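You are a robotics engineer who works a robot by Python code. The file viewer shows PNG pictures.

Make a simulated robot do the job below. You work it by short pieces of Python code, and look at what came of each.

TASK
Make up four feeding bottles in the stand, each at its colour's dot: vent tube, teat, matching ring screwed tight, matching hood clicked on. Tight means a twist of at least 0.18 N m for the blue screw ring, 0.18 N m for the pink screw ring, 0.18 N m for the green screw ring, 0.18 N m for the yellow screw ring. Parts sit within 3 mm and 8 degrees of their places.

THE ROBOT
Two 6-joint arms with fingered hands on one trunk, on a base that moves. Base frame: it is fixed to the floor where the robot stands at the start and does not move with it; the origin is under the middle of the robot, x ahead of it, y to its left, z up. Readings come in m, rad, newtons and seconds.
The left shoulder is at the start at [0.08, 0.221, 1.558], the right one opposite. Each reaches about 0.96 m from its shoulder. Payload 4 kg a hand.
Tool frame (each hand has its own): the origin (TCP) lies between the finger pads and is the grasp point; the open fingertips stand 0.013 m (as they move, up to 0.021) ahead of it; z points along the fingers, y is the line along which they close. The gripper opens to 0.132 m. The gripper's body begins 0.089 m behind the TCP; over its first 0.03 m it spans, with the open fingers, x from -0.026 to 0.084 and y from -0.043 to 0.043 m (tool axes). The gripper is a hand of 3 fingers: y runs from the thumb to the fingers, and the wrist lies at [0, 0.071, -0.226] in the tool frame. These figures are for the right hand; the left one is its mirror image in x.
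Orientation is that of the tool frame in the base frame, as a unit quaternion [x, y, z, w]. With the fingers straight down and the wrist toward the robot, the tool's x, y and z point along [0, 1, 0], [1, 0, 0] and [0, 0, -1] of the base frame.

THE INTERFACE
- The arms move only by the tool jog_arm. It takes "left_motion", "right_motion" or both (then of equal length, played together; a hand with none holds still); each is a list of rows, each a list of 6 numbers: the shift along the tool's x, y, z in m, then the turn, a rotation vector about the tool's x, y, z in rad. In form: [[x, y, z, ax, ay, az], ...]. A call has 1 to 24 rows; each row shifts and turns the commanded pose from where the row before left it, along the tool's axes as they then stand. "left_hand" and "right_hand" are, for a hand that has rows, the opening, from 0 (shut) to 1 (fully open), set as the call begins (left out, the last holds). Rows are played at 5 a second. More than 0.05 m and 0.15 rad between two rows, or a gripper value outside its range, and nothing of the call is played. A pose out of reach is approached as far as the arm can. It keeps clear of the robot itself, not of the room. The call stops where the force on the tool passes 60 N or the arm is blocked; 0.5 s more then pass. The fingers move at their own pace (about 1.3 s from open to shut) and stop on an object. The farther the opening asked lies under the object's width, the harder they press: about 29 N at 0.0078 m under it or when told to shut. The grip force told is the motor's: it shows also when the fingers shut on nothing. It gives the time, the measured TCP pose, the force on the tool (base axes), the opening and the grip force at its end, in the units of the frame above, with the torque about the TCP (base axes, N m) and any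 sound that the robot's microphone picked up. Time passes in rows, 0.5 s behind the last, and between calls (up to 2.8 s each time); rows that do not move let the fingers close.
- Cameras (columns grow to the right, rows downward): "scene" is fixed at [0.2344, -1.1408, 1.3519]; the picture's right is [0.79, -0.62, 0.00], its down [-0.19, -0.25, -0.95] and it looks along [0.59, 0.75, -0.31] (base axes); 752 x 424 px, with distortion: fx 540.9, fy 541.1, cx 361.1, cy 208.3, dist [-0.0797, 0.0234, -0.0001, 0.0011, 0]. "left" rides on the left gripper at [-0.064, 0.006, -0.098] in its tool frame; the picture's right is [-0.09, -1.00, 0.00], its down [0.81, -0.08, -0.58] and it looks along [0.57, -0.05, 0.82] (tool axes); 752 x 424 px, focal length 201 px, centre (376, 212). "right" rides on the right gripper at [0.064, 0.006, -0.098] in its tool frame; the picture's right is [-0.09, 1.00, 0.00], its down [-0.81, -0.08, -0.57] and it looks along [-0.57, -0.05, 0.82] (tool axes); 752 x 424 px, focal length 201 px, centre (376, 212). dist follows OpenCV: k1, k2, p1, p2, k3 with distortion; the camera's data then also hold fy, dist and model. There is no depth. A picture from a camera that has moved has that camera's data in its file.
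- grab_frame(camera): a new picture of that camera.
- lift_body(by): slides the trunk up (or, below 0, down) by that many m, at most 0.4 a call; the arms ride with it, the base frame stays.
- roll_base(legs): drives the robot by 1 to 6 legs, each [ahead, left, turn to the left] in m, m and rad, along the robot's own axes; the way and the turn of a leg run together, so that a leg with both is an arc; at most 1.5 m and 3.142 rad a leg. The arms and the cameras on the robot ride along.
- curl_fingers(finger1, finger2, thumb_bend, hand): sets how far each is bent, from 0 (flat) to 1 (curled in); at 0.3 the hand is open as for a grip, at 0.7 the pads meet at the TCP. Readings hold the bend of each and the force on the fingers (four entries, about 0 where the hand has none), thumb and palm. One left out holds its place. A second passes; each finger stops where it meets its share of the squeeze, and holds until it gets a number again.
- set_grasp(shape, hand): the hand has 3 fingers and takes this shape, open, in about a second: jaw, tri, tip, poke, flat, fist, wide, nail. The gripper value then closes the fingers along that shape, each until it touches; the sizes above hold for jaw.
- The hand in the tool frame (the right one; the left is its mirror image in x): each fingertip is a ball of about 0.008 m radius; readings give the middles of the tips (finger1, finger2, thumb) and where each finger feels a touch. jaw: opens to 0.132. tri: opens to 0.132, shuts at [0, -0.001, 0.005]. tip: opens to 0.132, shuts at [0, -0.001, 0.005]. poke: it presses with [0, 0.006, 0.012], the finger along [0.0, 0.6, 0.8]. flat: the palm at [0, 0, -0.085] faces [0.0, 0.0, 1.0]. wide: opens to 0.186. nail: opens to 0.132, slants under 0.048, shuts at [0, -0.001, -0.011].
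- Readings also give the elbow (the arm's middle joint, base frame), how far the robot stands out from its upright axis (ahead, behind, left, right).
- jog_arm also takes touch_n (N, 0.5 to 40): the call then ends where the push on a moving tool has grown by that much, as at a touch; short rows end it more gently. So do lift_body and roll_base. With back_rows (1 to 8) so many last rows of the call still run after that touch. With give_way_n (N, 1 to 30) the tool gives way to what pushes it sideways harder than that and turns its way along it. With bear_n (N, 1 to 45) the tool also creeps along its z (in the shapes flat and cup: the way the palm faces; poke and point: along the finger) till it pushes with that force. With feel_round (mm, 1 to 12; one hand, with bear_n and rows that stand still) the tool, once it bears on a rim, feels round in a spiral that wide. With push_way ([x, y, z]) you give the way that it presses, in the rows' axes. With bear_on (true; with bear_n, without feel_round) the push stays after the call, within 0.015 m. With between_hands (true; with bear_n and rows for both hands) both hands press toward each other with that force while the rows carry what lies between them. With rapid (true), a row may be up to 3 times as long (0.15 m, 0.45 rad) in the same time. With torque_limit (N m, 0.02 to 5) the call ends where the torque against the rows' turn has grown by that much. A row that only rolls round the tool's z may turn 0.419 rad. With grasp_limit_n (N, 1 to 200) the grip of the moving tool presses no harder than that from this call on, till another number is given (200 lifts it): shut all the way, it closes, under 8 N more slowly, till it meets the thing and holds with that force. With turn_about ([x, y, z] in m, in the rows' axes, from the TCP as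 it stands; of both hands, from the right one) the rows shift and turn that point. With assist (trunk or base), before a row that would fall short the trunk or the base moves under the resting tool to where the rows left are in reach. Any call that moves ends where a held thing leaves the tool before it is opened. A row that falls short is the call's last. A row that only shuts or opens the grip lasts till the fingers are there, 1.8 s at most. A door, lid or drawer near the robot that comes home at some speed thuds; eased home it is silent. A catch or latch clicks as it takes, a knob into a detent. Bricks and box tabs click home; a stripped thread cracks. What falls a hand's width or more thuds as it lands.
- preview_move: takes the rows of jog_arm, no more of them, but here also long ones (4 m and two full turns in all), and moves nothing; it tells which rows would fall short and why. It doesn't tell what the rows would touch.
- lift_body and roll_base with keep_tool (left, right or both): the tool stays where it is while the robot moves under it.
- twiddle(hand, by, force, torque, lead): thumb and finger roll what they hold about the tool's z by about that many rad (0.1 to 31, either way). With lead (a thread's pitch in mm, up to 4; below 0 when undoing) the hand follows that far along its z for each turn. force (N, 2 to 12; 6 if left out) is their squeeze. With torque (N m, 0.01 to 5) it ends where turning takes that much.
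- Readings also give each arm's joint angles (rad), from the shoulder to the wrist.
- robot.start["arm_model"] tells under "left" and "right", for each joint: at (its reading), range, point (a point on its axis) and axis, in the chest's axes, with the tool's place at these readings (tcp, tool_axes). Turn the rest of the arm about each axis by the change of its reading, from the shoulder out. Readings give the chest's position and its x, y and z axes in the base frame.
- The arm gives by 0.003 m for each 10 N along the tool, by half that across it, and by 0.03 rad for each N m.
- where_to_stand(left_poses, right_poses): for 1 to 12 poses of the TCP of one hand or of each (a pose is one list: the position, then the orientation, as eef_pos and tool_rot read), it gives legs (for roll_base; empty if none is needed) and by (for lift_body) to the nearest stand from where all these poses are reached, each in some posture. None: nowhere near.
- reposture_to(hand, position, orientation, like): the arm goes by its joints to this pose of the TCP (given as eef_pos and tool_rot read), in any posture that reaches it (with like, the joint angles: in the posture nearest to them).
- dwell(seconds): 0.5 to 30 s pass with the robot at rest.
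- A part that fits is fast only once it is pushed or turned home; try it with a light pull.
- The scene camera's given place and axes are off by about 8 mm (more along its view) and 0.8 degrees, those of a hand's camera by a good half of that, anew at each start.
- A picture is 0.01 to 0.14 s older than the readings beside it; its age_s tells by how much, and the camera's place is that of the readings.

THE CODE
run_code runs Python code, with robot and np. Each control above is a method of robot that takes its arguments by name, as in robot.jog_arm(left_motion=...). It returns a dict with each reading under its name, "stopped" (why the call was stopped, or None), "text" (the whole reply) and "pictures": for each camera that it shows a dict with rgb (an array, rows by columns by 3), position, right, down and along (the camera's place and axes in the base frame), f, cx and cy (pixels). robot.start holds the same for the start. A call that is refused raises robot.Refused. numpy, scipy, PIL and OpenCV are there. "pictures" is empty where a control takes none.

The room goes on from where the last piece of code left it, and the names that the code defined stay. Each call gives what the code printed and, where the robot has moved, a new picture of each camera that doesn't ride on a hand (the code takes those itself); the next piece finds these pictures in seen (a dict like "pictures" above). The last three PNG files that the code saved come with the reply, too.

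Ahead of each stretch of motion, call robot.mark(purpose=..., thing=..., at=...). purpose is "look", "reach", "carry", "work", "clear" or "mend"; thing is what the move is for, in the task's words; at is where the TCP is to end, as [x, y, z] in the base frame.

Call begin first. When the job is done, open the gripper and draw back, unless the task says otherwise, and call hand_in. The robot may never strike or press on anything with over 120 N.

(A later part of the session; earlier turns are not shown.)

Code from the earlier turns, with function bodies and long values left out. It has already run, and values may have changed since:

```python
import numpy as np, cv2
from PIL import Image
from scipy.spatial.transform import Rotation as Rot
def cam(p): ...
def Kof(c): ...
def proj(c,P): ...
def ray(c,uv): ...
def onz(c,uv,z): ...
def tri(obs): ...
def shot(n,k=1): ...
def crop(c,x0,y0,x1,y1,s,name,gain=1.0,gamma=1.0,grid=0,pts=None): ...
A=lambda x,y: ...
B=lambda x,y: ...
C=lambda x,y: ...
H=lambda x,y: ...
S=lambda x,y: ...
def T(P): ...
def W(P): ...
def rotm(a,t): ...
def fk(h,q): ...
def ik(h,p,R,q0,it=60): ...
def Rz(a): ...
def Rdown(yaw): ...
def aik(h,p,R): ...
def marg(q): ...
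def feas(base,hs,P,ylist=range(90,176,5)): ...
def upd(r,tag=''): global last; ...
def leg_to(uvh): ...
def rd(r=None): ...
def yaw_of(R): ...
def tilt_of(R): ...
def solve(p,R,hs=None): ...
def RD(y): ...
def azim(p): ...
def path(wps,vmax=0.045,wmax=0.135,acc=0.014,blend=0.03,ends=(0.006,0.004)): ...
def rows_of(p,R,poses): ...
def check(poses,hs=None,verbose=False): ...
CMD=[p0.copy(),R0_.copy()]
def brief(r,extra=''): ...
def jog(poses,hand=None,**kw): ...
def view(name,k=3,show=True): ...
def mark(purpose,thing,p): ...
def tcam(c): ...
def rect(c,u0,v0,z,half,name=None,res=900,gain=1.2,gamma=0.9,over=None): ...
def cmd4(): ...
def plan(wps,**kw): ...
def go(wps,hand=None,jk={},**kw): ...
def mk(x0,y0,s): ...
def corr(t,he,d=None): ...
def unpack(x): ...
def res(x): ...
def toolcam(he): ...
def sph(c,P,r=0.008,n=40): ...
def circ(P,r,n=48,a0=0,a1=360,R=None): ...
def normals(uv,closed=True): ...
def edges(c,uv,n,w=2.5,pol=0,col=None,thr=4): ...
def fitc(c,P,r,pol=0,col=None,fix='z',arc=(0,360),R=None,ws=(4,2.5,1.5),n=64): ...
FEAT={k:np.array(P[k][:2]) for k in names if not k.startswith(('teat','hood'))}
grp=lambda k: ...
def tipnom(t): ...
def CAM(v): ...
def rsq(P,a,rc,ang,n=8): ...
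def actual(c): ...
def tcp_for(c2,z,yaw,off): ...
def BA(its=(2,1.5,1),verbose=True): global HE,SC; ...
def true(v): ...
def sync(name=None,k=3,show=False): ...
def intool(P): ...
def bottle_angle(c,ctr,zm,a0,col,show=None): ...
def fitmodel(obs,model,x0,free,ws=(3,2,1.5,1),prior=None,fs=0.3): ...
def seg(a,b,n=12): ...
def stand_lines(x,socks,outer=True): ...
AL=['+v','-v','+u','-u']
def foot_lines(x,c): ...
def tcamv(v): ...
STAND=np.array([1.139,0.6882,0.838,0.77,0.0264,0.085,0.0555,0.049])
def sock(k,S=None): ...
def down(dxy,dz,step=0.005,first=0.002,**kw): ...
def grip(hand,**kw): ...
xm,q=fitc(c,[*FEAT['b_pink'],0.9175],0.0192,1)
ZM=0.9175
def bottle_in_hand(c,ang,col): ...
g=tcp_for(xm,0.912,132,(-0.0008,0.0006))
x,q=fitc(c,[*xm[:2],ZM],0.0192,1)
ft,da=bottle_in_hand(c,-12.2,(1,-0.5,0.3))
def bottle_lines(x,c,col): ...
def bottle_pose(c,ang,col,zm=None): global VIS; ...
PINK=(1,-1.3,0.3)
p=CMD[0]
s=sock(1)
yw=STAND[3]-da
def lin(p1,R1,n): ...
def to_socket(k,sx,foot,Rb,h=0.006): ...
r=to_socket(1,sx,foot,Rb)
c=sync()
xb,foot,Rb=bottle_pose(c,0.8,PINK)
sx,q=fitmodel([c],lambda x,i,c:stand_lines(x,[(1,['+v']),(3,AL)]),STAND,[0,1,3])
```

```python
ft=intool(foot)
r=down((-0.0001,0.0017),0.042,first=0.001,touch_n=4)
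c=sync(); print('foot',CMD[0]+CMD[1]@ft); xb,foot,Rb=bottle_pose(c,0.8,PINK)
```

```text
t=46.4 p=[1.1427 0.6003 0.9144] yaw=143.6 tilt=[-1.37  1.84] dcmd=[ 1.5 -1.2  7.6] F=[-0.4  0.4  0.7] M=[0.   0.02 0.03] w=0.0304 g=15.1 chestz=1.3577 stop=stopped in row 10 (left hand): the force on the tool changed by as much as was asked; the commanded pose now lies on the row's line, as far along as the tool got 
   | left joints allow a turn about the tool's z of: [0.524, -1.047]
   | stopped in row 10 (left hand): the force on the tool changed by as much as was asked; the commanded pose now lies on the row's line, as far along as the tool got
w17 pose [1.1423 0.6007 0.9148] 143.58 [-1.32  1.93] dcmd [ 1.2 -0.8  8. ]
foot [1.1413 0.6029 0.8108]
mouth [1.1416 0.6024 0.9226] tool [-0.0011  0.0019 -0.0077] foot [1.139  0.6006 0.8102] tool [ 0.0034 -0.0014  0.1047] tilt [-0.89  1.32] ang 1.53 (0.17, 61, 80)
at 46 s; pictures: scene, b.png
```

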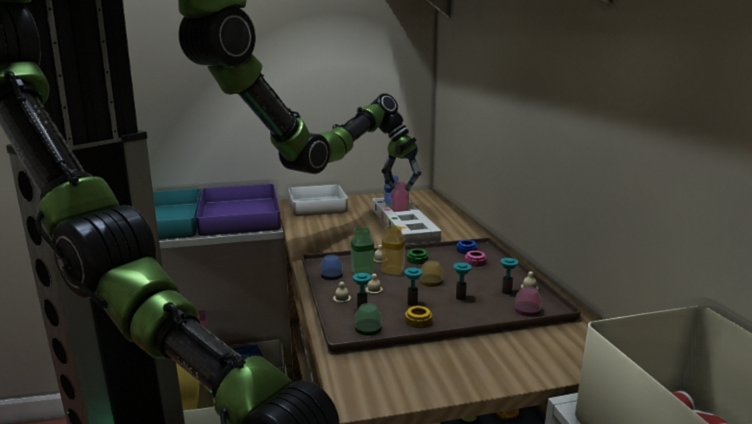

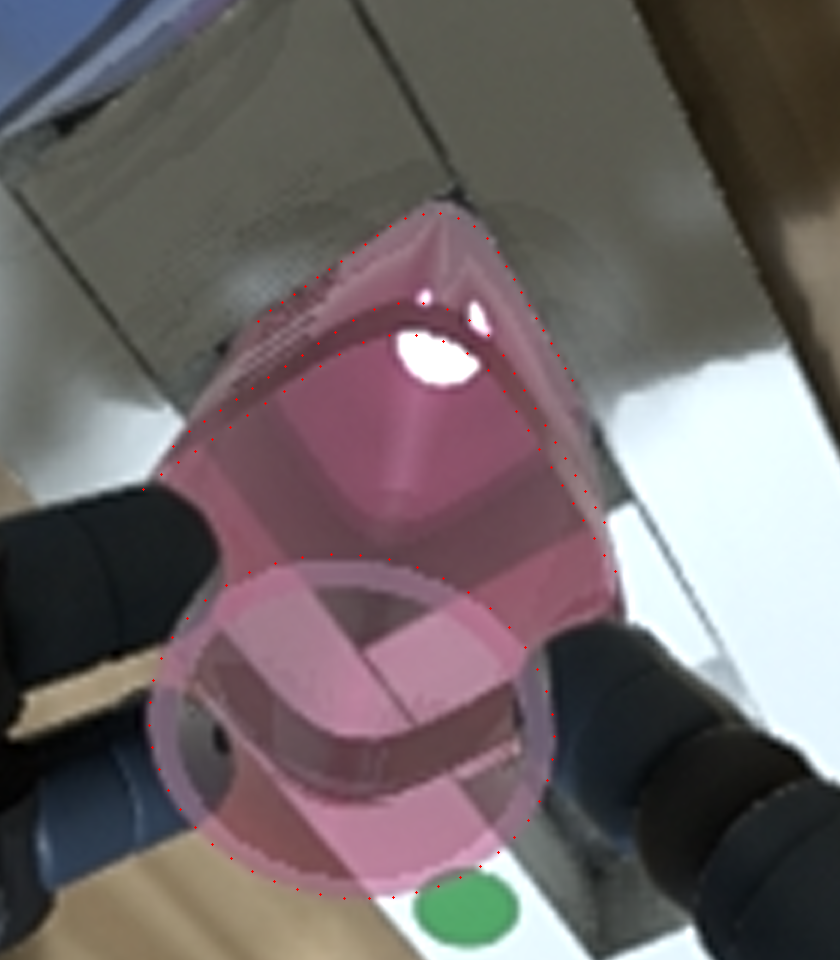

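```python
def plan(wps,**kw):
    pts=path([cmd4()]+list(wps),**kw); rv=Rot.from_matrix(CMD[1]@RD(yaw_of(CMD[1])).T).as_rotvec(); n=len(pts)
    # an initial tilt is taken out gradually, after the first rows
    return [(x[:3],Rot.from_rotvec(rv*(1-np.clip((i-min(2,n-2))/max(1,min(5,n-1-min(2,n-2))),0,1))).as_matrix()@RD(x[3])) for i,x in enumerate(pts)]
def go(wps,hand=None,jk={},pre=True,**kw):
    poses=plan(wps,**kw); ck=check(poses); print(ck)
    assert ck['margin']>0.02 and len(poses)<=24
    if pre:
        t=robot.preview_move(left_motion=rows_of(CMD[0],CMD[1],poses))['text']
        assert t.startswith('every row'),t
    return jog(poses,hand,**jk)
print(bottle_angle(CAM('v4'),FEAT['b_green'],ZM,8,None),bottle_angle(CAM('v4'),FEAT['b_yellow'],ZM,-31,None),bottle_angle(CAM('v2'),FEAT['b_yellow'],ZM,-31,None))
mark('clear','pink bottle',(*CMD[0][:2],0.96))
r=grip(0.44)
g=tcp_for(FEAT['b_green'],0.945,148,(-0.0008,0.0006))
mark('reach','green bottle',(g[0],g[1],0.912))
p=CMD[0]
r=go([(p[0],p[1],0.962,144),(g[0],g[1]+0.02,0.962,148),g],blend=0.03)
c=sync(show='a.png')
xm,q=fitc(c,[*FEAT['b_green'],ZM],0.0192,1); print('mouth',xm,q,intool(xm),bottle_angle(c,xm,ZM,8,None))
crop(c,290,90,450,250,6,'b.png',1.3,0.9,pts=proj(c,circ(xm[:3],xm[3])))
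```

```text
[(np.float64(4.7), np.float64(0.0213), 0.08, 15), (np.float64(40.3), np.float64(0.023), 1.0, 11)] [(np.float64(-34.9), np.float64(0.0224), 0.04, 21), (np.float64(-40.1), np.float64(0.0226), 0.13, 16)] [(np.float64(-35.8), np.float64(0.0239), 0.02, 21), (np.float64(-36.3), np.float64(0.0237), 0.05, 21)]
t=47.8 p=[1.1402 0.6017 0.9154] yaw=143.6 tilt=[-1.37  1.84] dcmd=[-2.1  1.   0.6] F=[0.3 0.4 0.3] M=[-0.03  0.05  0.  ] w=0.0572 g=0.0 chestz=1.3577 stop=None 
   | left joints allow a turn about the tool's z of: [0.524, -1.047]
{'margin': np.float64(0.085), 'forearm_low': np.float64(1.008), 'dq': np.float64(0.17), 'n': 14}
t=51.3 p=[0.9435 0.2373 0.9437] yaw=148.0 tilt=[-0.09 -0.08] dcmd=[-2.5 -0.3 -1.3] F=[ 0.7 -0.1 -0.2] M=[-0.01 -0.02  0.  ] w=0.0569 g=0.0 chestz=1.3566 stop=None 
   | left joints allow a turn about the tool's z of: [0.698, -0.349]
w18 pose [0.9438 0.2375 0.9439] 147.99 [-0.01 -0.01] dcmd [-2.3 -0.1 -1.1]
mouth [0.9464 0.238  0.9175 0.0193] (0.13, 60) [-0.0018 -0.0019  0.0264] [(np.float64(7.6), np.float64(0.0254), 0.03, 21), (np.float64(7.7), np.float64(0.0253), 0.06, 21)]
at 51 s; pictures: scene, a.png, b.png
```

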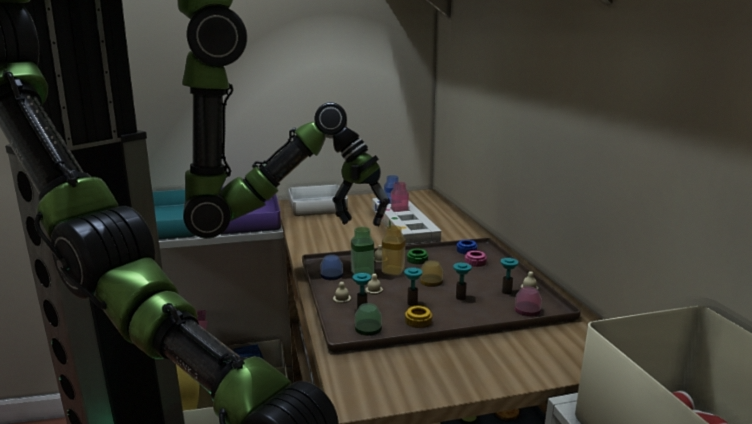

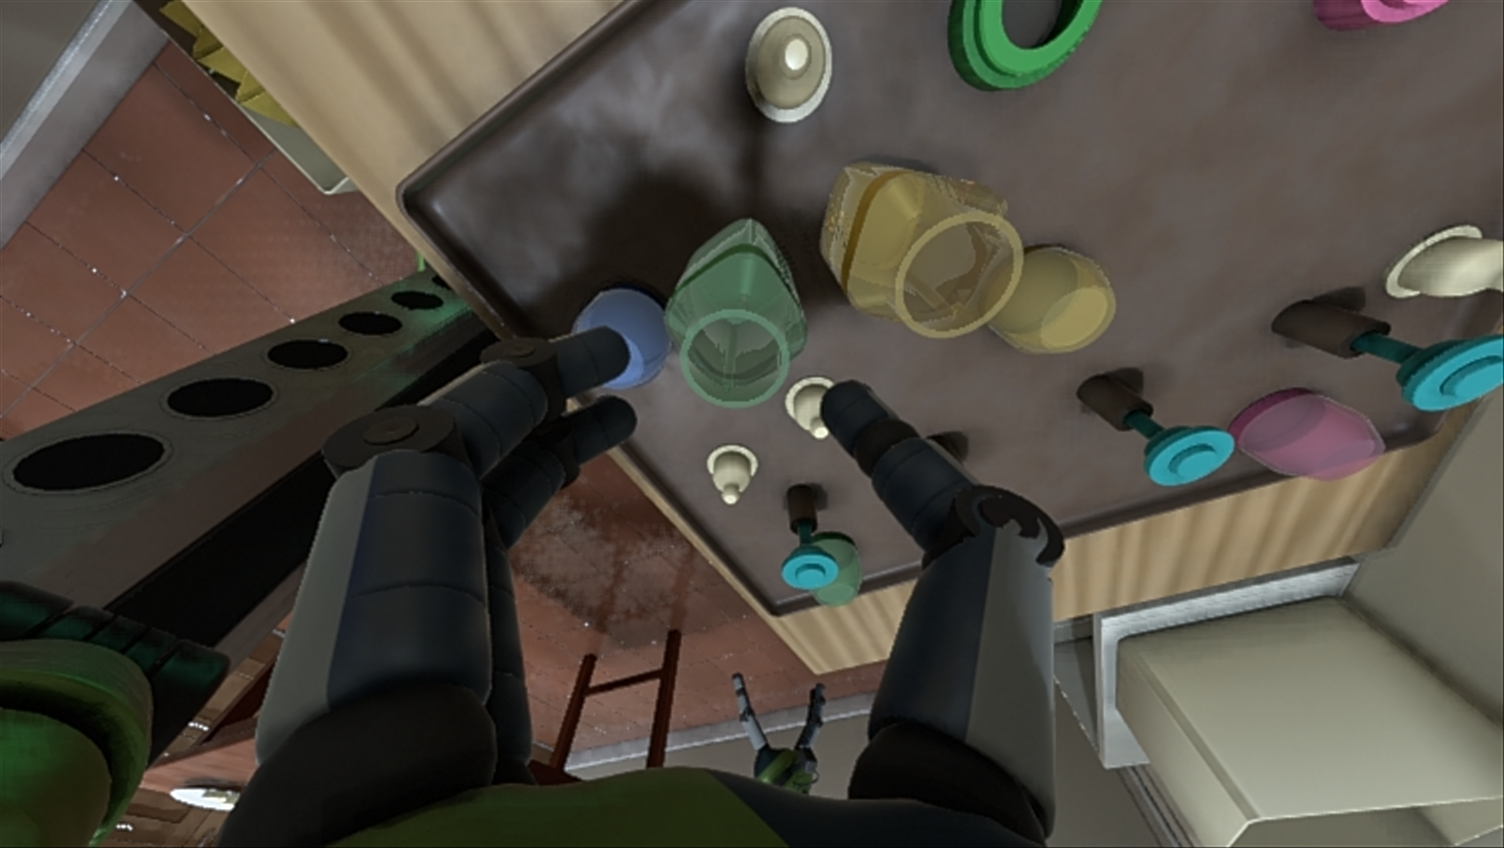

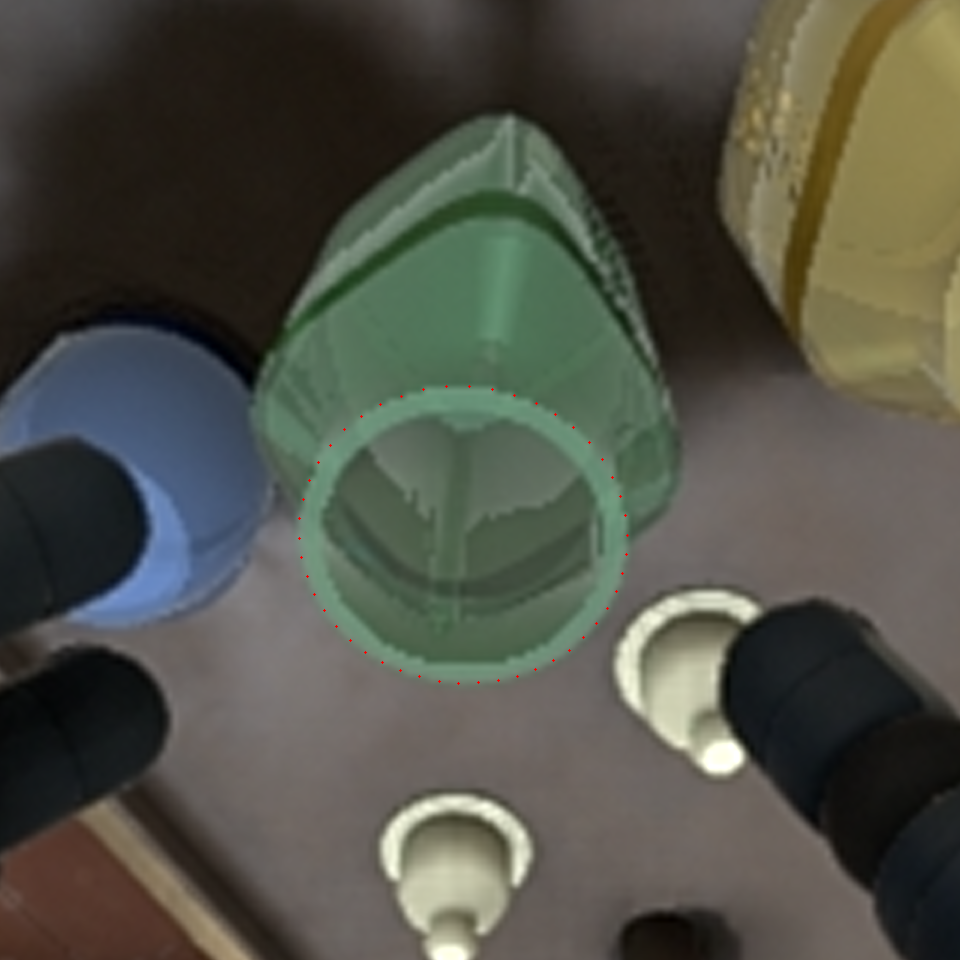

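```python
GREEN=(-0.7,1.2,-0.5); YELL=(0.7,0.4,-1.3)
def pick_bottle(xm,yaw,ang,col):
    g=tcp_for(xm,0.912,yaw,(-0.0003,0.001))
    r=go([(g[0],g[1],0.93,yaw),g],blend=0.01)
    c=sync(); x,q=fitc(c,[*xm[:2],ZM],0.0192,1); print('before closing',intool(x),q)
    assert np.linalg.norm(intool(x)[:2]-[-0.0003,0.001])<0.003
    r=grip(0.0,grasp_limit_n=11); print(r['left_finger forces'],r['left_fingertips'])
    assert r['left_grip_force']>6 and 0.027<r['left_grip_width']<0.036
    c=sync(); xb,foot,Rb=bottle_pose(c,ang,col); return xb[5]-yaw_of(CMD[1])
da=pick_bottle(xm,148,7.6,GREEN)
p=CMD[0]; s=sock(2); yw=(STAND[3]-da)%360; print(yw)
mark('carry','green bottle to the stand at the green dot',(s[0],s[1],0.916))
r=go([(p[0],p[1],0.972,148),(0.98,0.34,0.975,150),(s[0],s[1],0.972,yw)],blend=[0.02,0.05])
c=sync(show='a.png')
xb,foot,Rb=bottle_pose(c,0.8,GREEN)
def stand_fit(c,k):
    def m(x,i,c):
        u,v,z,ang,hw,pitch,W2,E2=x; R=Rz(np.radians(ang)); o=np.array([u,v,z]); f=lambda P:np.array(P)@R.T+o; y=-k*pitch
        L=[(l[0],l[1],0,None) for l in stand_lines(x,[(k,['+v','+u'])],False)]
        for sg in(1,-1): L.append((f(seg((sg*W2,y+0.05,0),(sg*W2,y-0.005 if sg<0 else y-0.04,0),16)),f([[0,y,0]]),1,(-1,0,2)))
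        return L
    sx,q=fitmodel([c],m,STAND,[0,1],ws=(2.5,1.5,1)); print('socket',sock(k,sx),q,'prior',sock(k))
    crop(c,270,40,480,280,4,'a.png',1.2,0.9,pts=np.vstack([proj(c,l[0]) for l in m(sx,0,c)+stand_lines(sx,[(k,AL)],False)]))
    return sx
sx=stand_fit(c,2)
```

```text
{'margin': np.float64(0.113), 'forearm_low': np.float64(1.072), 'dq': np.float64(0.05), 'n': 3}
t=52.9 p=[0.9474 0.2375 0.9142] yaw=148.1 tilt=[-0.09 -0.08] dcmd=[0.4 0.3 2.2] F=[ 0.2 -0.5 -0.4] M=[-0.01  0.   -0.01] w=0.0569 g=0.0 chestz=1.3566 stop=None 
   | left joints allow a turn about the tool's z of: [0.698, -0.349]
w19 pose [0.948  0.238  0.9142] 148.13 [-0.03  0.03] dcmd [1.  0.8 2.2]
before closing [ 0.0008  0.0013 -0.0033] (0.1, 59)
t=54.6 p=[0.9488 0.2379 0.9132] yaw=148.1 tilt=[-0.09 -0.08] dcmd=[ 0.8 -0.  -1. ] F=[0.3 0.4 0.4] M=[-0.01  0.    0.02] w=0.0302 g=7.6 chestz=1.3566 stop=None 
   | left joints allow a turn about the tool's z of: [0.698, -0.349]
[3.6, 3.9, 0.1, 0.0, 7.5, 0.0] [[-0.0119, 0.0238, 0.0051], [0.0119, 0.0264, 0.0055], [-0.0001, -0.0218, 0.0041]]
w20 pose [0.9491 0.2388 0.9131] 148.1 [-0.06 -0.02] dcmd [ 1.1  0.8 -1.1]
mouth [0.9456 0.2391 0.9181] tool [ 0.0016  0.0031 -0.005 ] foot [0.947  0.2372 0.8056] tool [0.0023 0.0009 0.1075] tilt [-0.95 -0.72] ang 8.71 (0.17, 70, 77)
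140.1602444874437
{'margin': np.float64(0.08), 'forearm_low': np.float64(1.014), 'dq': np.float64(0.15), 'n': 12}
t=57.6 p=[1.1385 0.5201 0.9718] yaw=140.0 tilt=[-0.18 -0.14] dcmd=[-2.8  1.9 -0.2] F=[ 0.8  0.3 -0.2] M=[-0.02  0.04 -0.02] w=0.0293 g=11.2 chestz=1.3578 stop=None 
   | left joints allow a turn about the tool's z of: [0.349, -1.047]
w21 pose [1.1389 0.5198 0.9719] 139.95 [-0.08 -0.15] dcmd [-2.4  1.6 -0.1]
mouth [1.1403 0.525  0.9828] tool [-0.0049  0.0022 -0.0109] foot [1.1373 0.5192 0.8704] tool [0.0012 0.0009 0.1015] tilt [-2.94  1.55] ang 0.9 (0.28, 64, 80)
socket [1.1424 0.5199 0.838 ] (0.24, 43, 53) prior [1.1413 0.5182 0.838 ]
at 58 s; pictures: scene, b.png, a.png
```

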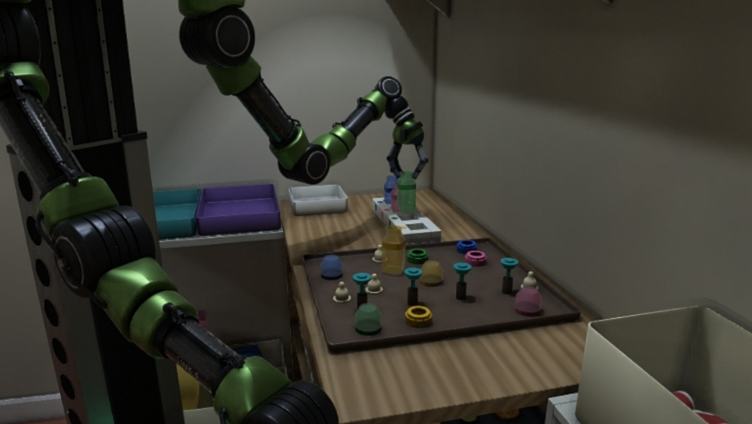

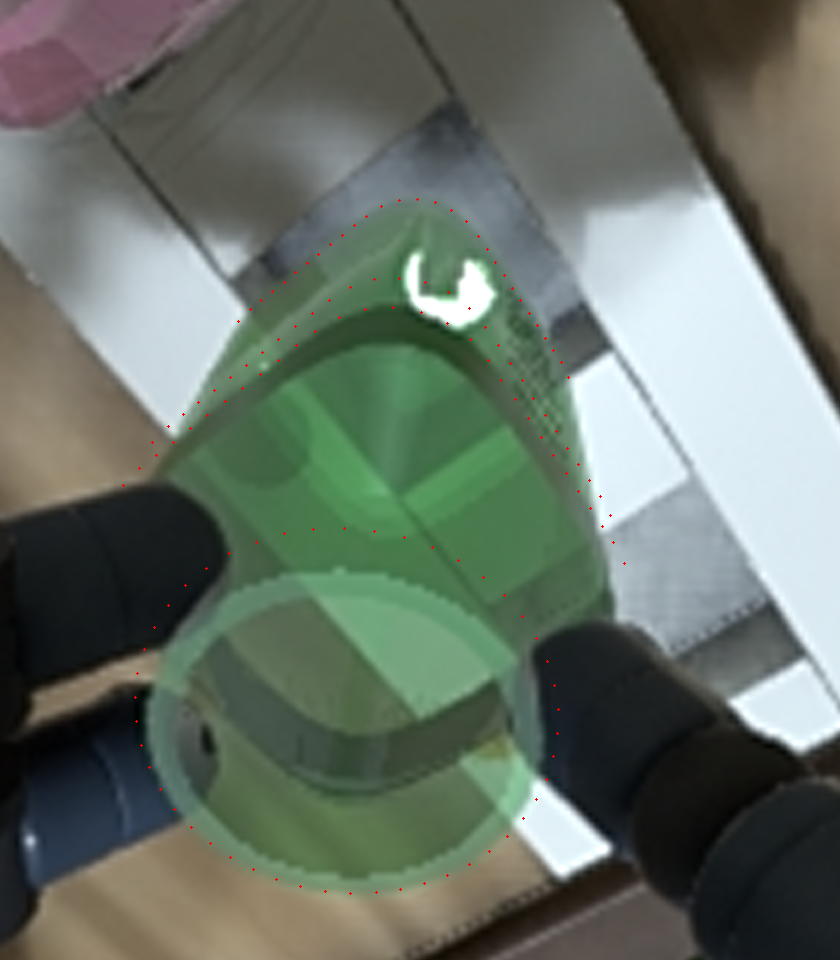

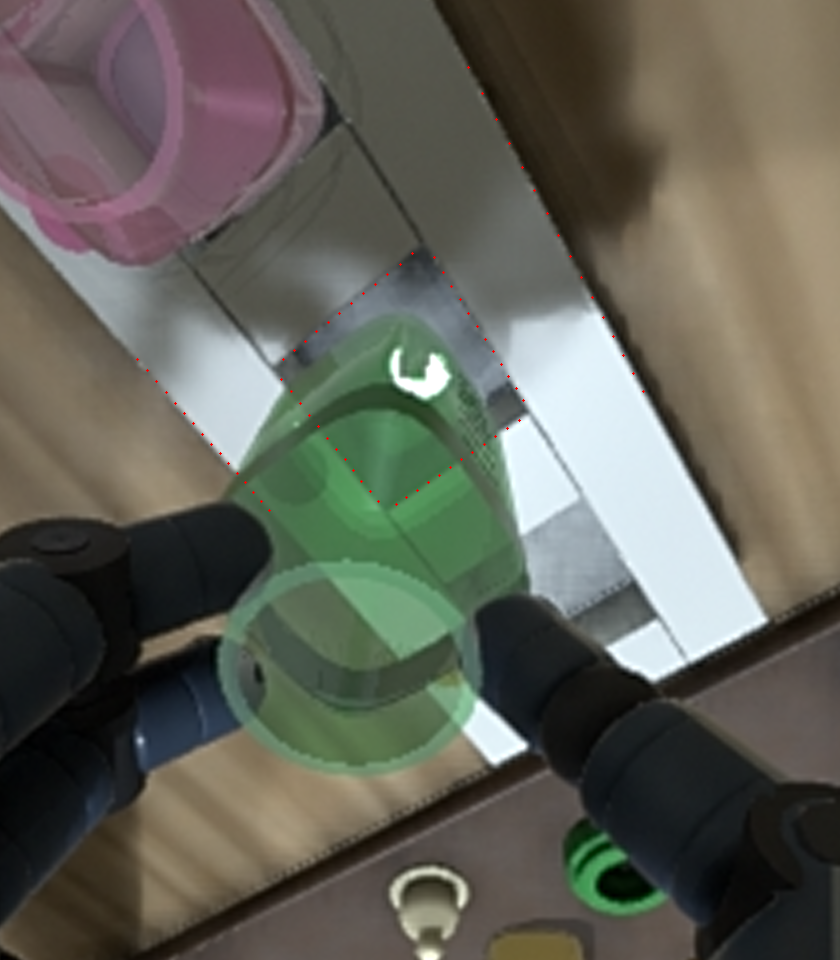

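```python
def bottle_pose(c,ang,col,mt=(0.0,0.002,-0.0055),ftl=(0,0,0.107),ws=(2.5,2,1.5,1)):
    global VIS; VIS={}
    m=CMD[0]+CMD[1]@np.array(mt); ax=CMD[1]@(np.array(mt)-np.array(ftl)); ax/=np.linalg.norm(ax)
    def mdl(x,i,c):
        L=bottle_lines(x,c,col); L[0]=(L[0][0],L[0][1],0,None); return L
    x,q=fitmodel([c],mdl,[*m,-ax[1],ax[0],ang],[0,1,2,3,4,5],ws=ws,prior=lambda x:np.array([(x[2]-m[2])/0.002]))
    Rt=Rot.from_rotvec([x[3],x[4],0]).as_matrix(); foot=x[:3]+Rt@[0,0,-0.1125]
    print('mouth',x[:3],'tool',intool(x),'foot',foot,'tool',intool(foot),'tilt',np.degrees(x[3:5]).round(2),'ang',x[5].round(2),q)
    crop(c,300,85,440,245,6,'b.png',1.2,0.9,pts=np.vstack([proj(c,l[0]) for l in bottle_lines(x,c,col)]))
    return x,foot,Rt@Rz(np.radians(x[5]))
xb,foot,Rb=bottle_pose(c,0.8,GREEN,(0.0016,0.0031,-0.005),(0.0023,0.0009,0.1075))
```

```text
mouth [1.136  0.5206 0.9771] tool [ 0.0013  0.0026 -0.0052] foot [1.1368 0.5186 0.8646] tool [0.0019 0.0008 0.1073] tilt [-1.01 -0.4 ] ang 1.54 (0.17, 71, 83)
at 58 s; pictures: b.png
```

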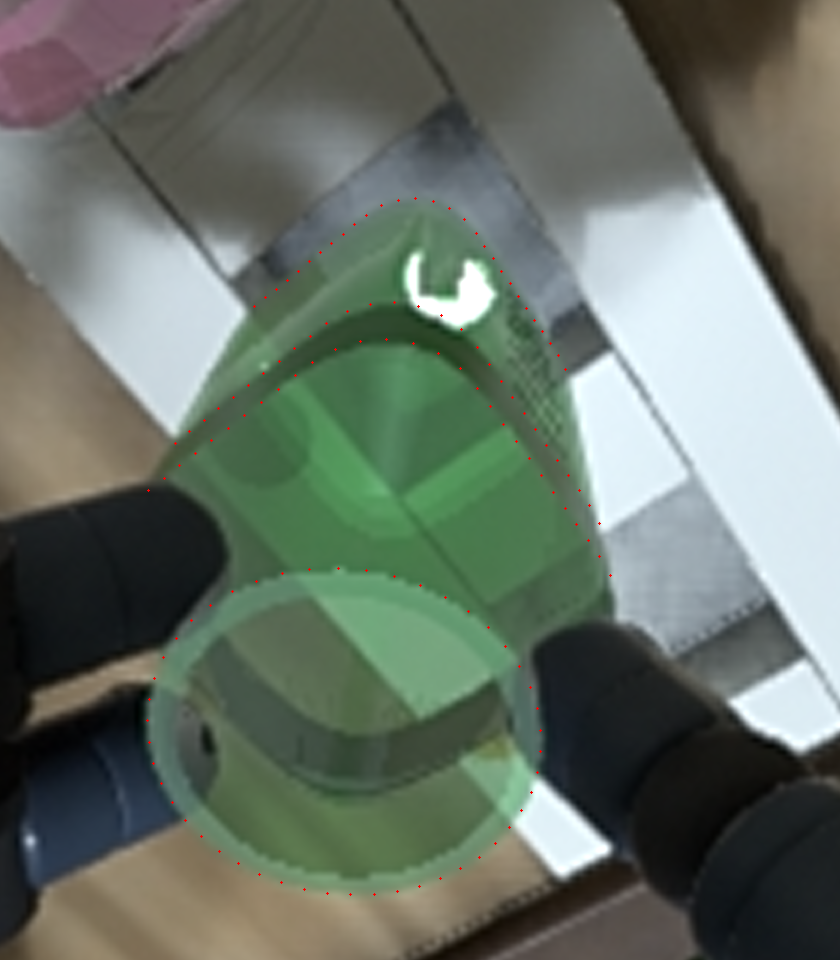

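```python
def insert_bottle(k,sx,xb,foot,Rb,col):
    mt,ft=intool(xb),intool(foot)
    r=to_socket(k,sx,foot,Rb)
    c=sync(); xb,foot,Rb=bottle_pose(c,0.8,col,mt,ft); sx=stand_fit(c,k); e=sock(k,sx)-foot; print('error',e*1000)
    assert np.linalg.norm(e[:2])<0.004
    ft=intool(foot); r=down(e[:2],0.042,first=0.001,touch_n=4)
    c=sync(); print('foot',CMD[0]+CMD[1]@ft); crop(c,270,40,480,280,4,'a.png',1.2,0.9)
insert_bottle(2,sx,xb,foot,Rb,GREEN)
```

```text
{'margin': np.float64(0.207), 'forearm_low': np.float64(1.055), 'dq': np.float64(0.02), 'n': 3}
t=59.6 p=[1.1456 0.5177 0.9509] yaw=139.2 tilt=[0.04 0.89] dcmd=[ 0.4 -1.5 -0.4] F=[ 0.3 -0.5  0.4] M=[ 0.03  0.   -0.01] w=0.0293 g=10.6 chestz=1.3578 stop=None 
   | left joints allow a turn about the tool's z of: [0.349, -1.047]
w22 pose [1.1466 0.518  0.9508] 139.12 [0.07 0.92] dcmd [ 1.4 -1.2 -0.5]
mouth [1.1438 0.5188 0.9562] tool [ 0.0011  0.0027 -0.0053] foot [1.1449 0.5188 0.8437] tool [0.0019 0.0008 0.1071] tilt [-0.01 -0.56] ang 1.4 (0.19, 72, 88)
socket [1.1427 0.5191 0.838 ] (0.18, 39, 49) prior [1.1413 0.5182 0.838 ]
error [-2.1821  0.2832 -5.6603]
t=62.2 p=[1.144  0.5179 0.9174] yaw=139.2 tilt=[-0.12  0.92] dcmd=[-0.4 -0.4  8.6] F=[0.3 0.4 2.7] M=[-0.01  0.   -0.04] w=0.0298 g=10.8 chestz=1.3577 stop=stopped in row 10 (left hand): the force on the tool changed by as much as was asked; the commanded pose now lies on the row's line, as far along as the tool got 
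   | left joints allow a turn about the tool's z of: [0.524, -1.047]
   | stopped in row 10 (left hand): the force on the tool changed by as much as was asked; the commanded pose now lies on the row's line, as far along as the tool got
w23 pose [1.1449 0.518  0.9174] 139.14 [-0.03  0.97] dcmd [ 0.5 -0.3  8.6]
foot [1.143  0.5189 0.8103]
at 62 s; pictures: scene, b.png, a.png
```

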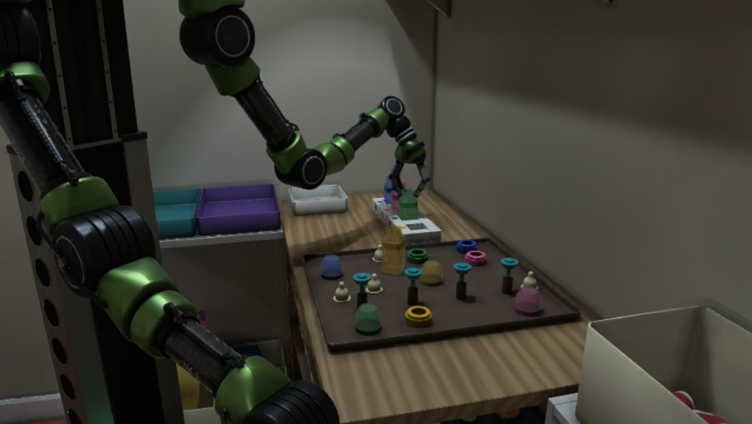

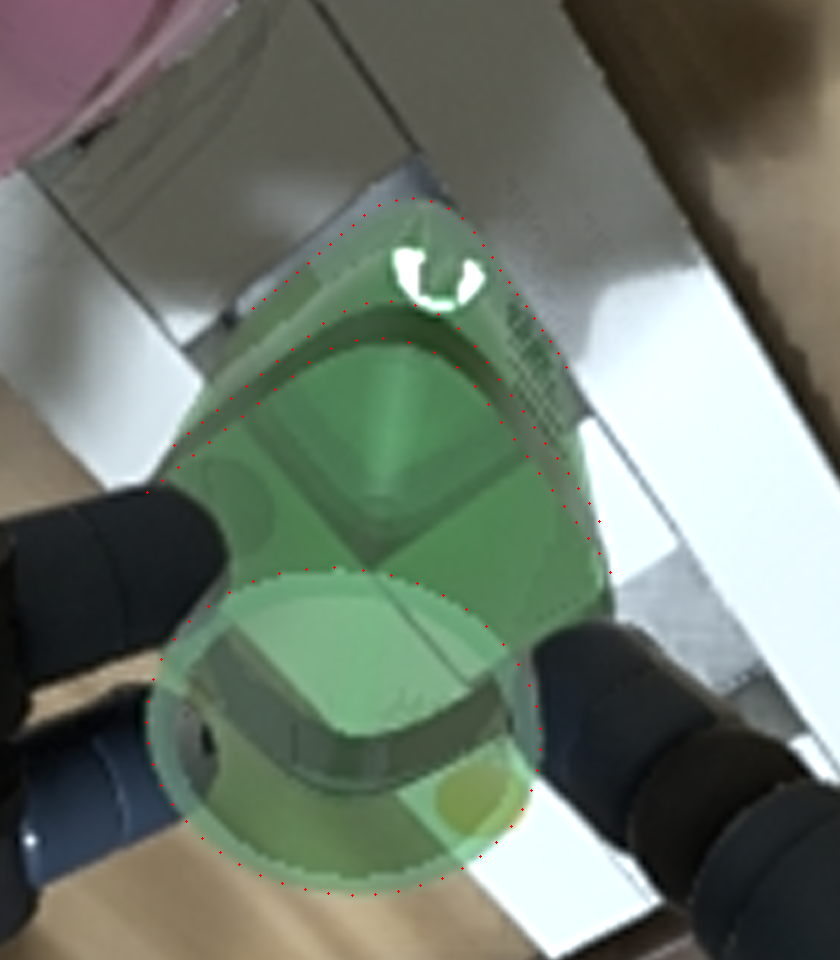

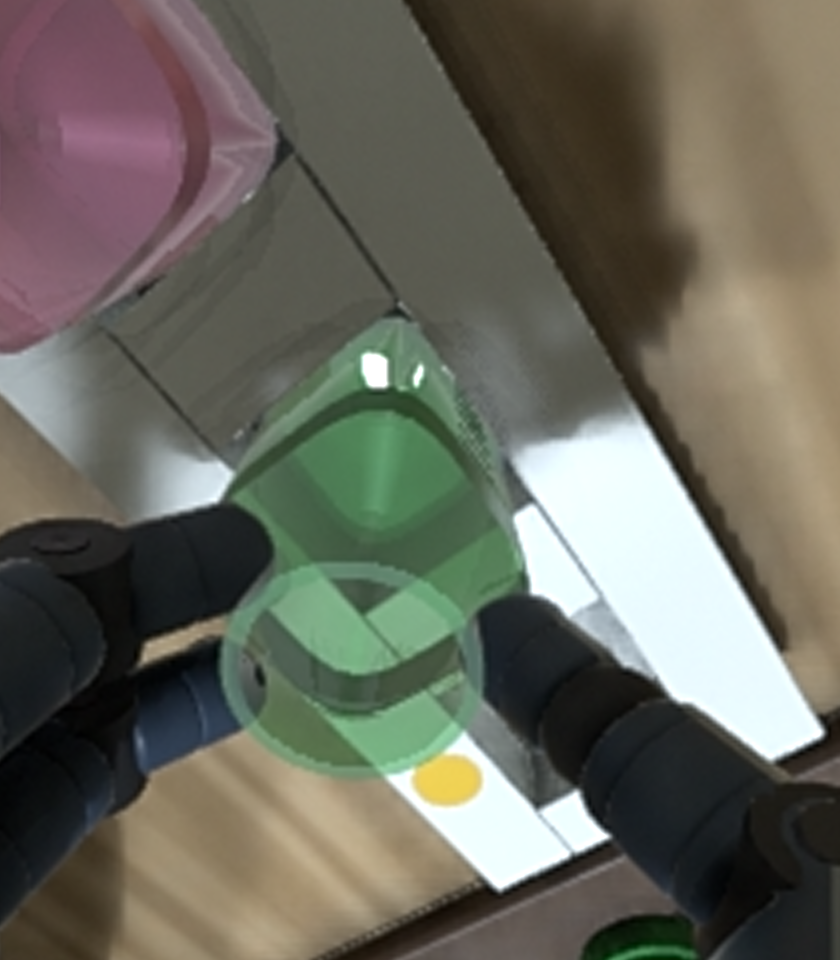

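```python
mark('clear','green bottle',(*CMD[0][:2],0.96))
r=grip(0.44)
g=tcp_for(FEAT['b_yellow'],0.945,138,(-0.0008,0.0006))
mark('reach','yellow bottle',(g[0],g[1],0.912))
p=CMD[0]
r=go([(p[0],p[1],0.962,139),(g[0],g[1]+0.02,0.962,138),g],blend=0.03)
c=sync()
xm,q=fitc(c,[*FEAT['b_yellow'],ZM],0.0192,1); an=bottle_angle(c,xm,ZM,-36,None); print('mouth',xm,q,intool(xm),an)
assert q[1]>45
da=pick_bottle(xm,138,an[0][0],YELL)
```

```text
t=63.4 p=[1.1448 0.5176 0.9174] yaw=139.0 tilt=[-0.1   1.08] dcmd=[-0.1 -0.4 -0. ] F=[ 0.4  0.1 -0.6] M=[ 0.03  0.04 -0.01] w=0.0574 g=0.1 chestz=1.3578 stop=None 
   | left joints allow a turn about the tool's z of: [0.524, -1.047]
{'margin': np.float64(0.171), 'forearm_low': np.float64(1.008), 'dq': np.float64(0.14), 'n': 11}
t=66.2 p=[1.0187 0.2315 0.9489] yaw=138.1 tilt=[-0.55  0.16] dcmd=[-2.3 -0.3  3.9] F=[ 0.2  0.1 -0.5] M=[ 0.   -0.03 -0.01] w=0.0577 g=0.1 chestz=1.3574 stop=None 
   | left joints allow a turn about the tool's z of: [0.524, -0.524]
w24 pose [1.0196 0.2312 0.9493] 138.1 [-0.53  0.17] dcmd [-1.3 -0.5  4.3]
mouth [1.0205 0.2319 0.9175 0.0192] (0.13, 59) [-0.0012 -0.0005  0.0318] [(np.float64(-35.3), np.float64(0.0253), 0.06, 21), (np.float64(-36.1), np.float64(0.0251), 0.04, 21)]
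{'margin': np.float64(0.314), 'forearm_low': np.float64(1.026), 'dq': np.float64(0.05), 'n': 3}
t=67.3 p=[1.0218 0.2302 0.911 ] yaw=138.2 tilt=[-0.07  0.09] dcmd=[ 0.8 -0.7 -1. ] F=[ 1.  -1.  -0.9] M=[-0.03 -0.    0.02] w=0.0577 g=0.1 chestz=1.3574 stop=None 
   | left joints allow a turn about the tool's z of: [0.698, -0.524]
w25 pose [1.0216 0.2299 0.9115] 138.23 [0.06 0.07] dcmd [ 0.5 -1.  -0.5]
before closing [-0.0004  0.0013 -0.006 ] (0.14, 55)
t=69.0 p=[1.0218 0.2302 0.911 ] yaw=138.2 tilt=[0. 0.] dcmd=[ 0.2  0.3 -0.5] F=[-0.1 -1.2  0. ] M=[0.01 0.   0.02] w=0.0328 g=11.1 chestz=1.3574 stop=None 
   | left joints allow a turn about the tool's z of: [0.698, -0.524]
[4.2, 3.3, 0.0, 0.0, 7.4, 0.1] [[-0.0122, 0.0239, 0.0051], [0.0114, 0.0231, 0.0053], [-0.0001, -0.0232, 0.0034]]
w26 pose [1.0216 0.2299 0.9115] 138.23 [0.12 0.02] dcmd [-0.  0. -0.]
mouth [1.021  0.2316 0.9187] tool [-0.0008  0.0016 -0.0072] foot [1.0217 0.2287 0.8063] tool [ 0.001  -0.0008  0.1052] tilt [-1.47 -0.38] ang -35.01 (0.18, 59, 68)
at 69 s; pictures: scene, b.png
```

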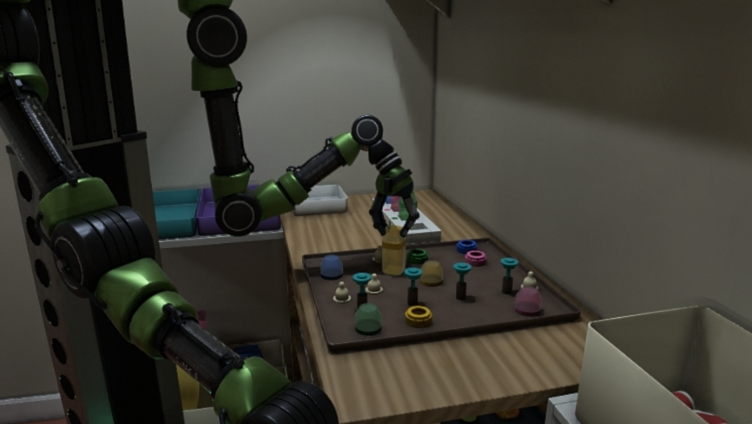

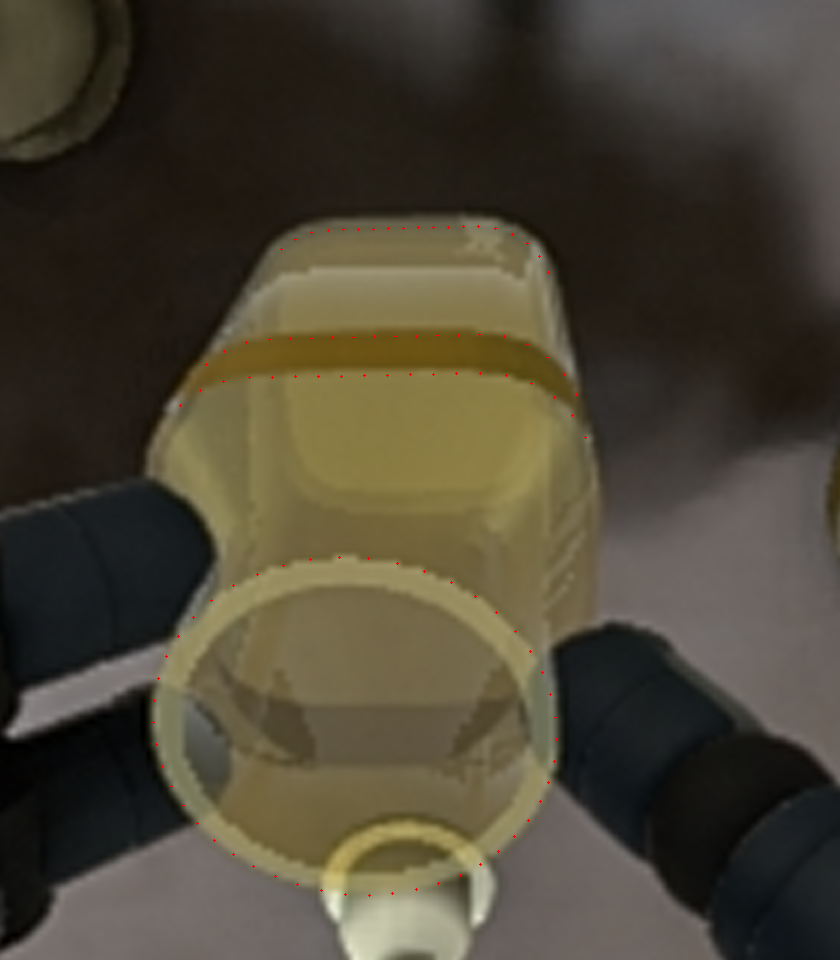

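```python
_bl=bottle_lines
def bottle_lines(x,c,col):
    L=_bl(x,c,col); L[1]=(L[1][0],L[1][1],1,None); L[2]=(L[2][0],L[2][1],-1,None); L[3]=(L[3][0],L[3][1],0,None); return L
xb,foot,Rb=bottle_pose(c,-35,YELL); mt,ft=intool(xb),intool(foot); da=xb[5]-yaw_of(CMD[1])
Image.open('b.png').save('c.png')
p=CMD[0]; s=sock(3); yw=(STAND[3]-da)%360; print(yw)
mark('carry','yellow bottle to the stand at the yellow dot',(s[0],s[1],0.916))
r=go([(p[0],p[1],0.972,138),(s[0],s[1],0.972,yw)],blend=0.02)
c=sync()
xb,foot,Rb=bottle_pose(c,0.8,YELL,mt,ft); sx=stand_fit(c,3)
```

```text
mouth [1.0205 0.2318 0.9175] tool [-0.0007  0.002  -0.006 ] foot [1.0204 0.232  0.805 ] tool [-0.0006  0.0024  0.1065] tilt [0.08 0.05] ang -35.63 (0.16, 96, 103)
174.62629867075796
{'margin': np.float64(0.235), 'forearm_low': np.float64(1.002), 'dq': np.float64(0.08), 'n': 10}
t=71.6 p=[1.1444 0.4329 0.9685] yaw=174.6 tilt=[ 0.09 -0.07] dcmd=[ 2.  -0.4 -3.5] F=[ 0.4 -0.1  0.2] M=[ 0.02 -0.    0.02] w=0.0314 g=10.7 chestz=1.3568 stop=None 
   | left joints allow a turn about the tool's z of: [1.047, -0.175]
w27 pose [1.144  0.4337 0.9688] 174.55 [ 0.11 -0.04] dcmd [ 1.6  0.5 -3.2]
mouth [1.1427 0.4347 0.9761] tool [-0.0009  0.0015 -0.0073] foot [1.1456 0.4343 0.8636] tool [-0.0009 -0.0013  0.1052] tilt [-0.18 -1.5 ] ang 2.42 (0.2, 84, 101)
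socket [1.1425 0.4335 0.838 ] (0.21, 39, 49) prior [1.1424 0.4332 0.838 ]
at 72 s; pictures: scene, c.png, b.png, a.png
```

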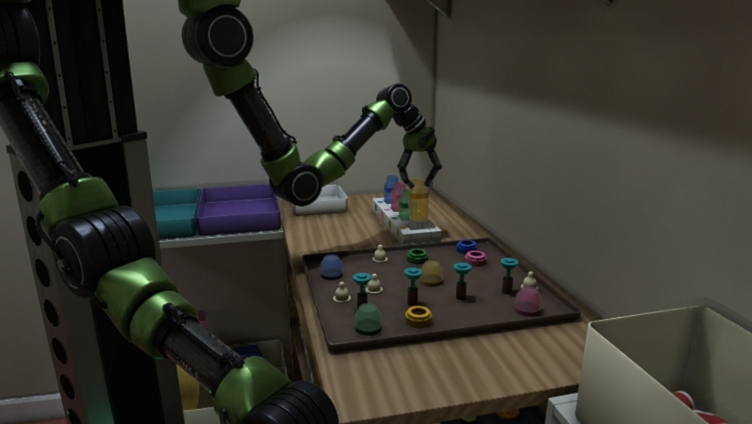

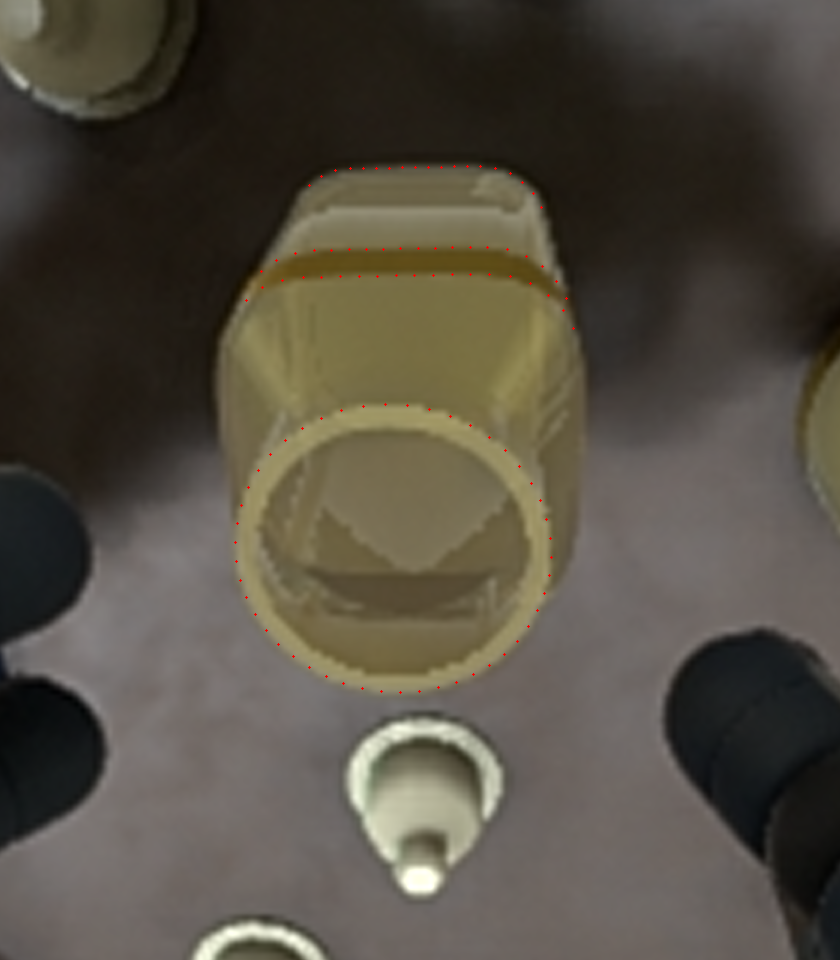

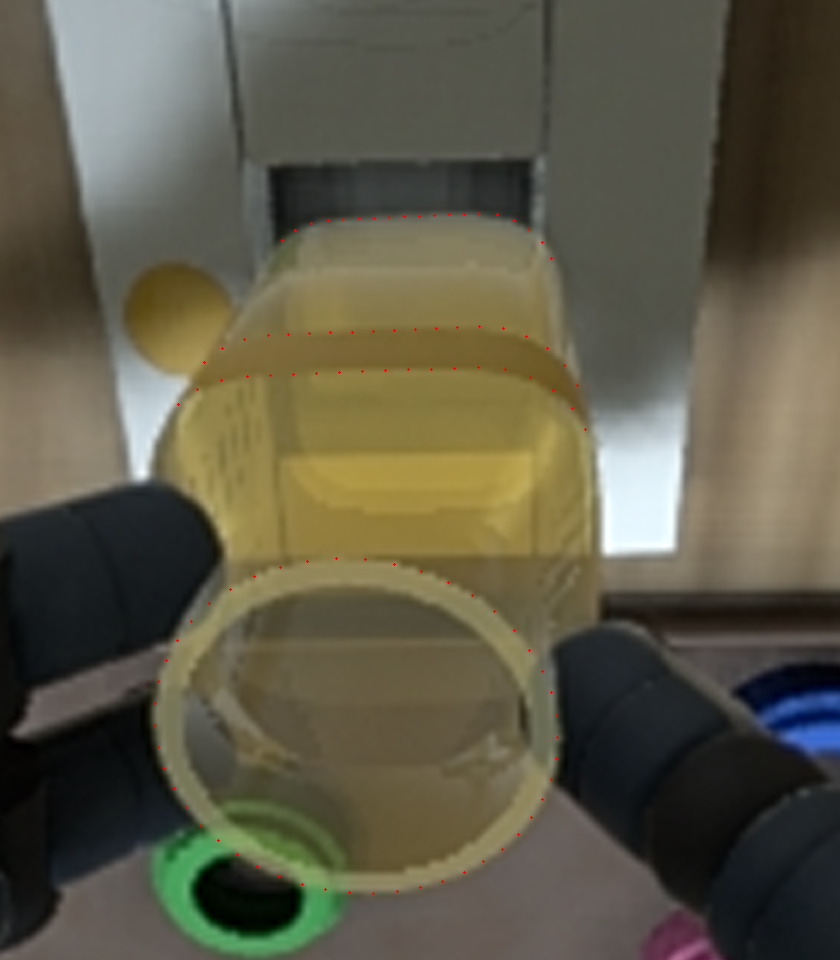

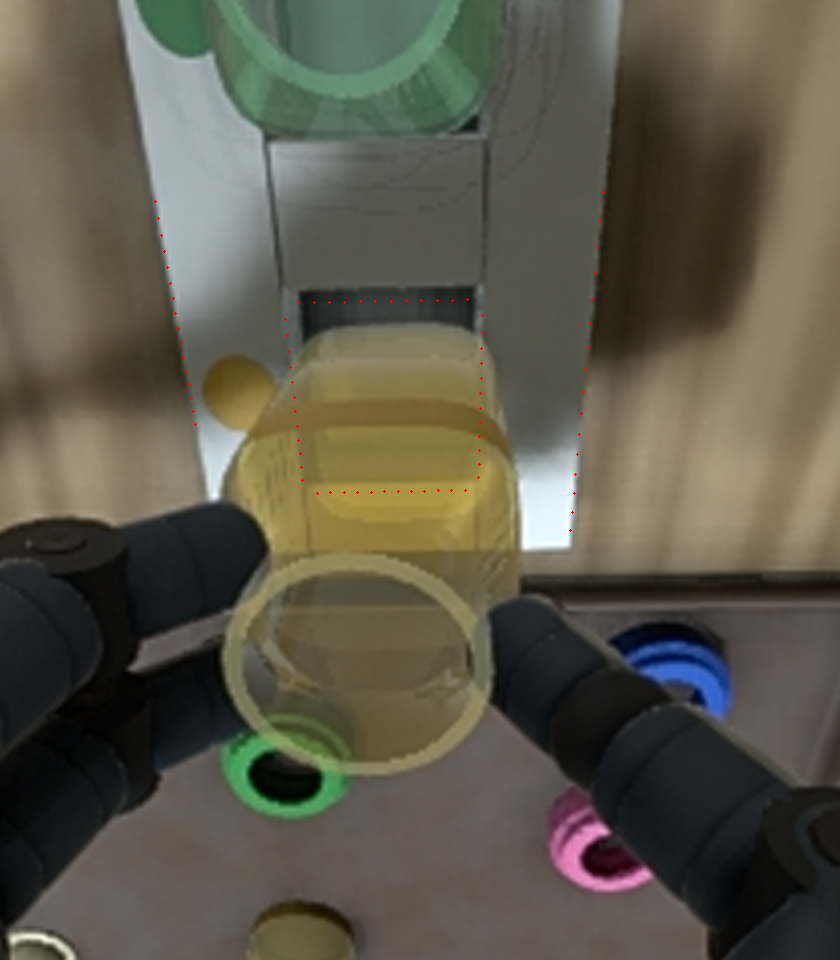

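```python
SV=[('v7',[(0,['+v','-v']),(1,AL),(2,AL),(3,AL)],True),('v8',[(0,['+v']),(2,AL),(3,AL)],True),('w15',[(1,['+v','+u']),(2,['+v','+u'])],False),('w21',[(2,['+v','+u']),(3,['+v','+u'])],False),('w27',[(3,['+v','-v'])],False)]
def m(x,i,c):
    L=[(l[0],l[1],l[2] if SV[i][2] else 0,l[3]) for l in stand_lines(x,SV[i][1],SV[i][2])]
    if SV[i][0]=='w27':
        u,v,z,ang,hw,pitch,W2,E2=x; R=Rz(np.radians(ang)); o=np.array([u,v,z]); f=lambda P:np.array(P)@R.T+o; y=-3*pitch
        for sg in(1,-1): L.append((f(seg((sg*W2,y+0.05,0),(sg*W2,y-0.005 if sg<0 else y-0.04,0),16)),f([[0,y,0]]),1,(-1,0,2)))
        L.append((f(seg((0.04,y-E2,0),(0.054,y-E2,0),6)),f([[0.047,y,0]]),1,None))
    return L
sx,q=fitmodel([CAM(s[0]) for s in SV],m,[1.139,0.6892,0.841,0.77,0.0261,0.084,0.055,0.0485],list(range(8)),ws=(3,2,1.5,1)); print(sx,q,[sock(k,sx) for k in range(4)])
STAND=sx.copy()
def stand_fit(c,k):
    def m(x,i,c):
        u,v,z,ang,hw,pitch,W2,E2=x; R=Rz(np.radians(ang)); o=np.array([u,v,z]); f=lambda P:np.array(P)@R.T+o; y=-k*pitch
        L=[(l[0],l[1],0,None) for l in stand_lines(x,[(k,['+v','-v'])],False)]
        for sg in(1,-1): L.append((f(seg((sg*W2,y+0.05,0),(sg*W2,y-0.005 if sg<0 else y-0.04,0),16)),f([[0,y,0]]),1,(-1,0,2)))
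        return L
    sx,q=fitmodel([c],m,STAND,[0,1],ws=(3,2,1.5,1)); print('socket',sock(k,sx),q,'prior',sock(k))
    crop(c,270,40,480,280,4,'a.png',1.2,0.9,pts=np.vstack([proj(c,l[0]) for l in m(sx,0,c)+stand_lines(sx,[(k,AL)],False)]))
    return sx
sx=stand_fit(c,3)
```

```text
[1.139  0.6891 0.841  0.8164 0.0262 0.084  0.0549 0.0485] (0.18, 468, 537) [array([1.139 , 0.6891, 0.841 ]), array([1.1402, 0.6051, 0.841 ]), array([1.1414, 0.5211, 0.841 ]), array([1.1426, 0.4372, 0.841 ])]
socket [1.1427 0.4372 0.841 ] (0.12, 52, 54) prior [1.1426 0.4372 0.841 ]
at 72 s; pictures: a.png
```

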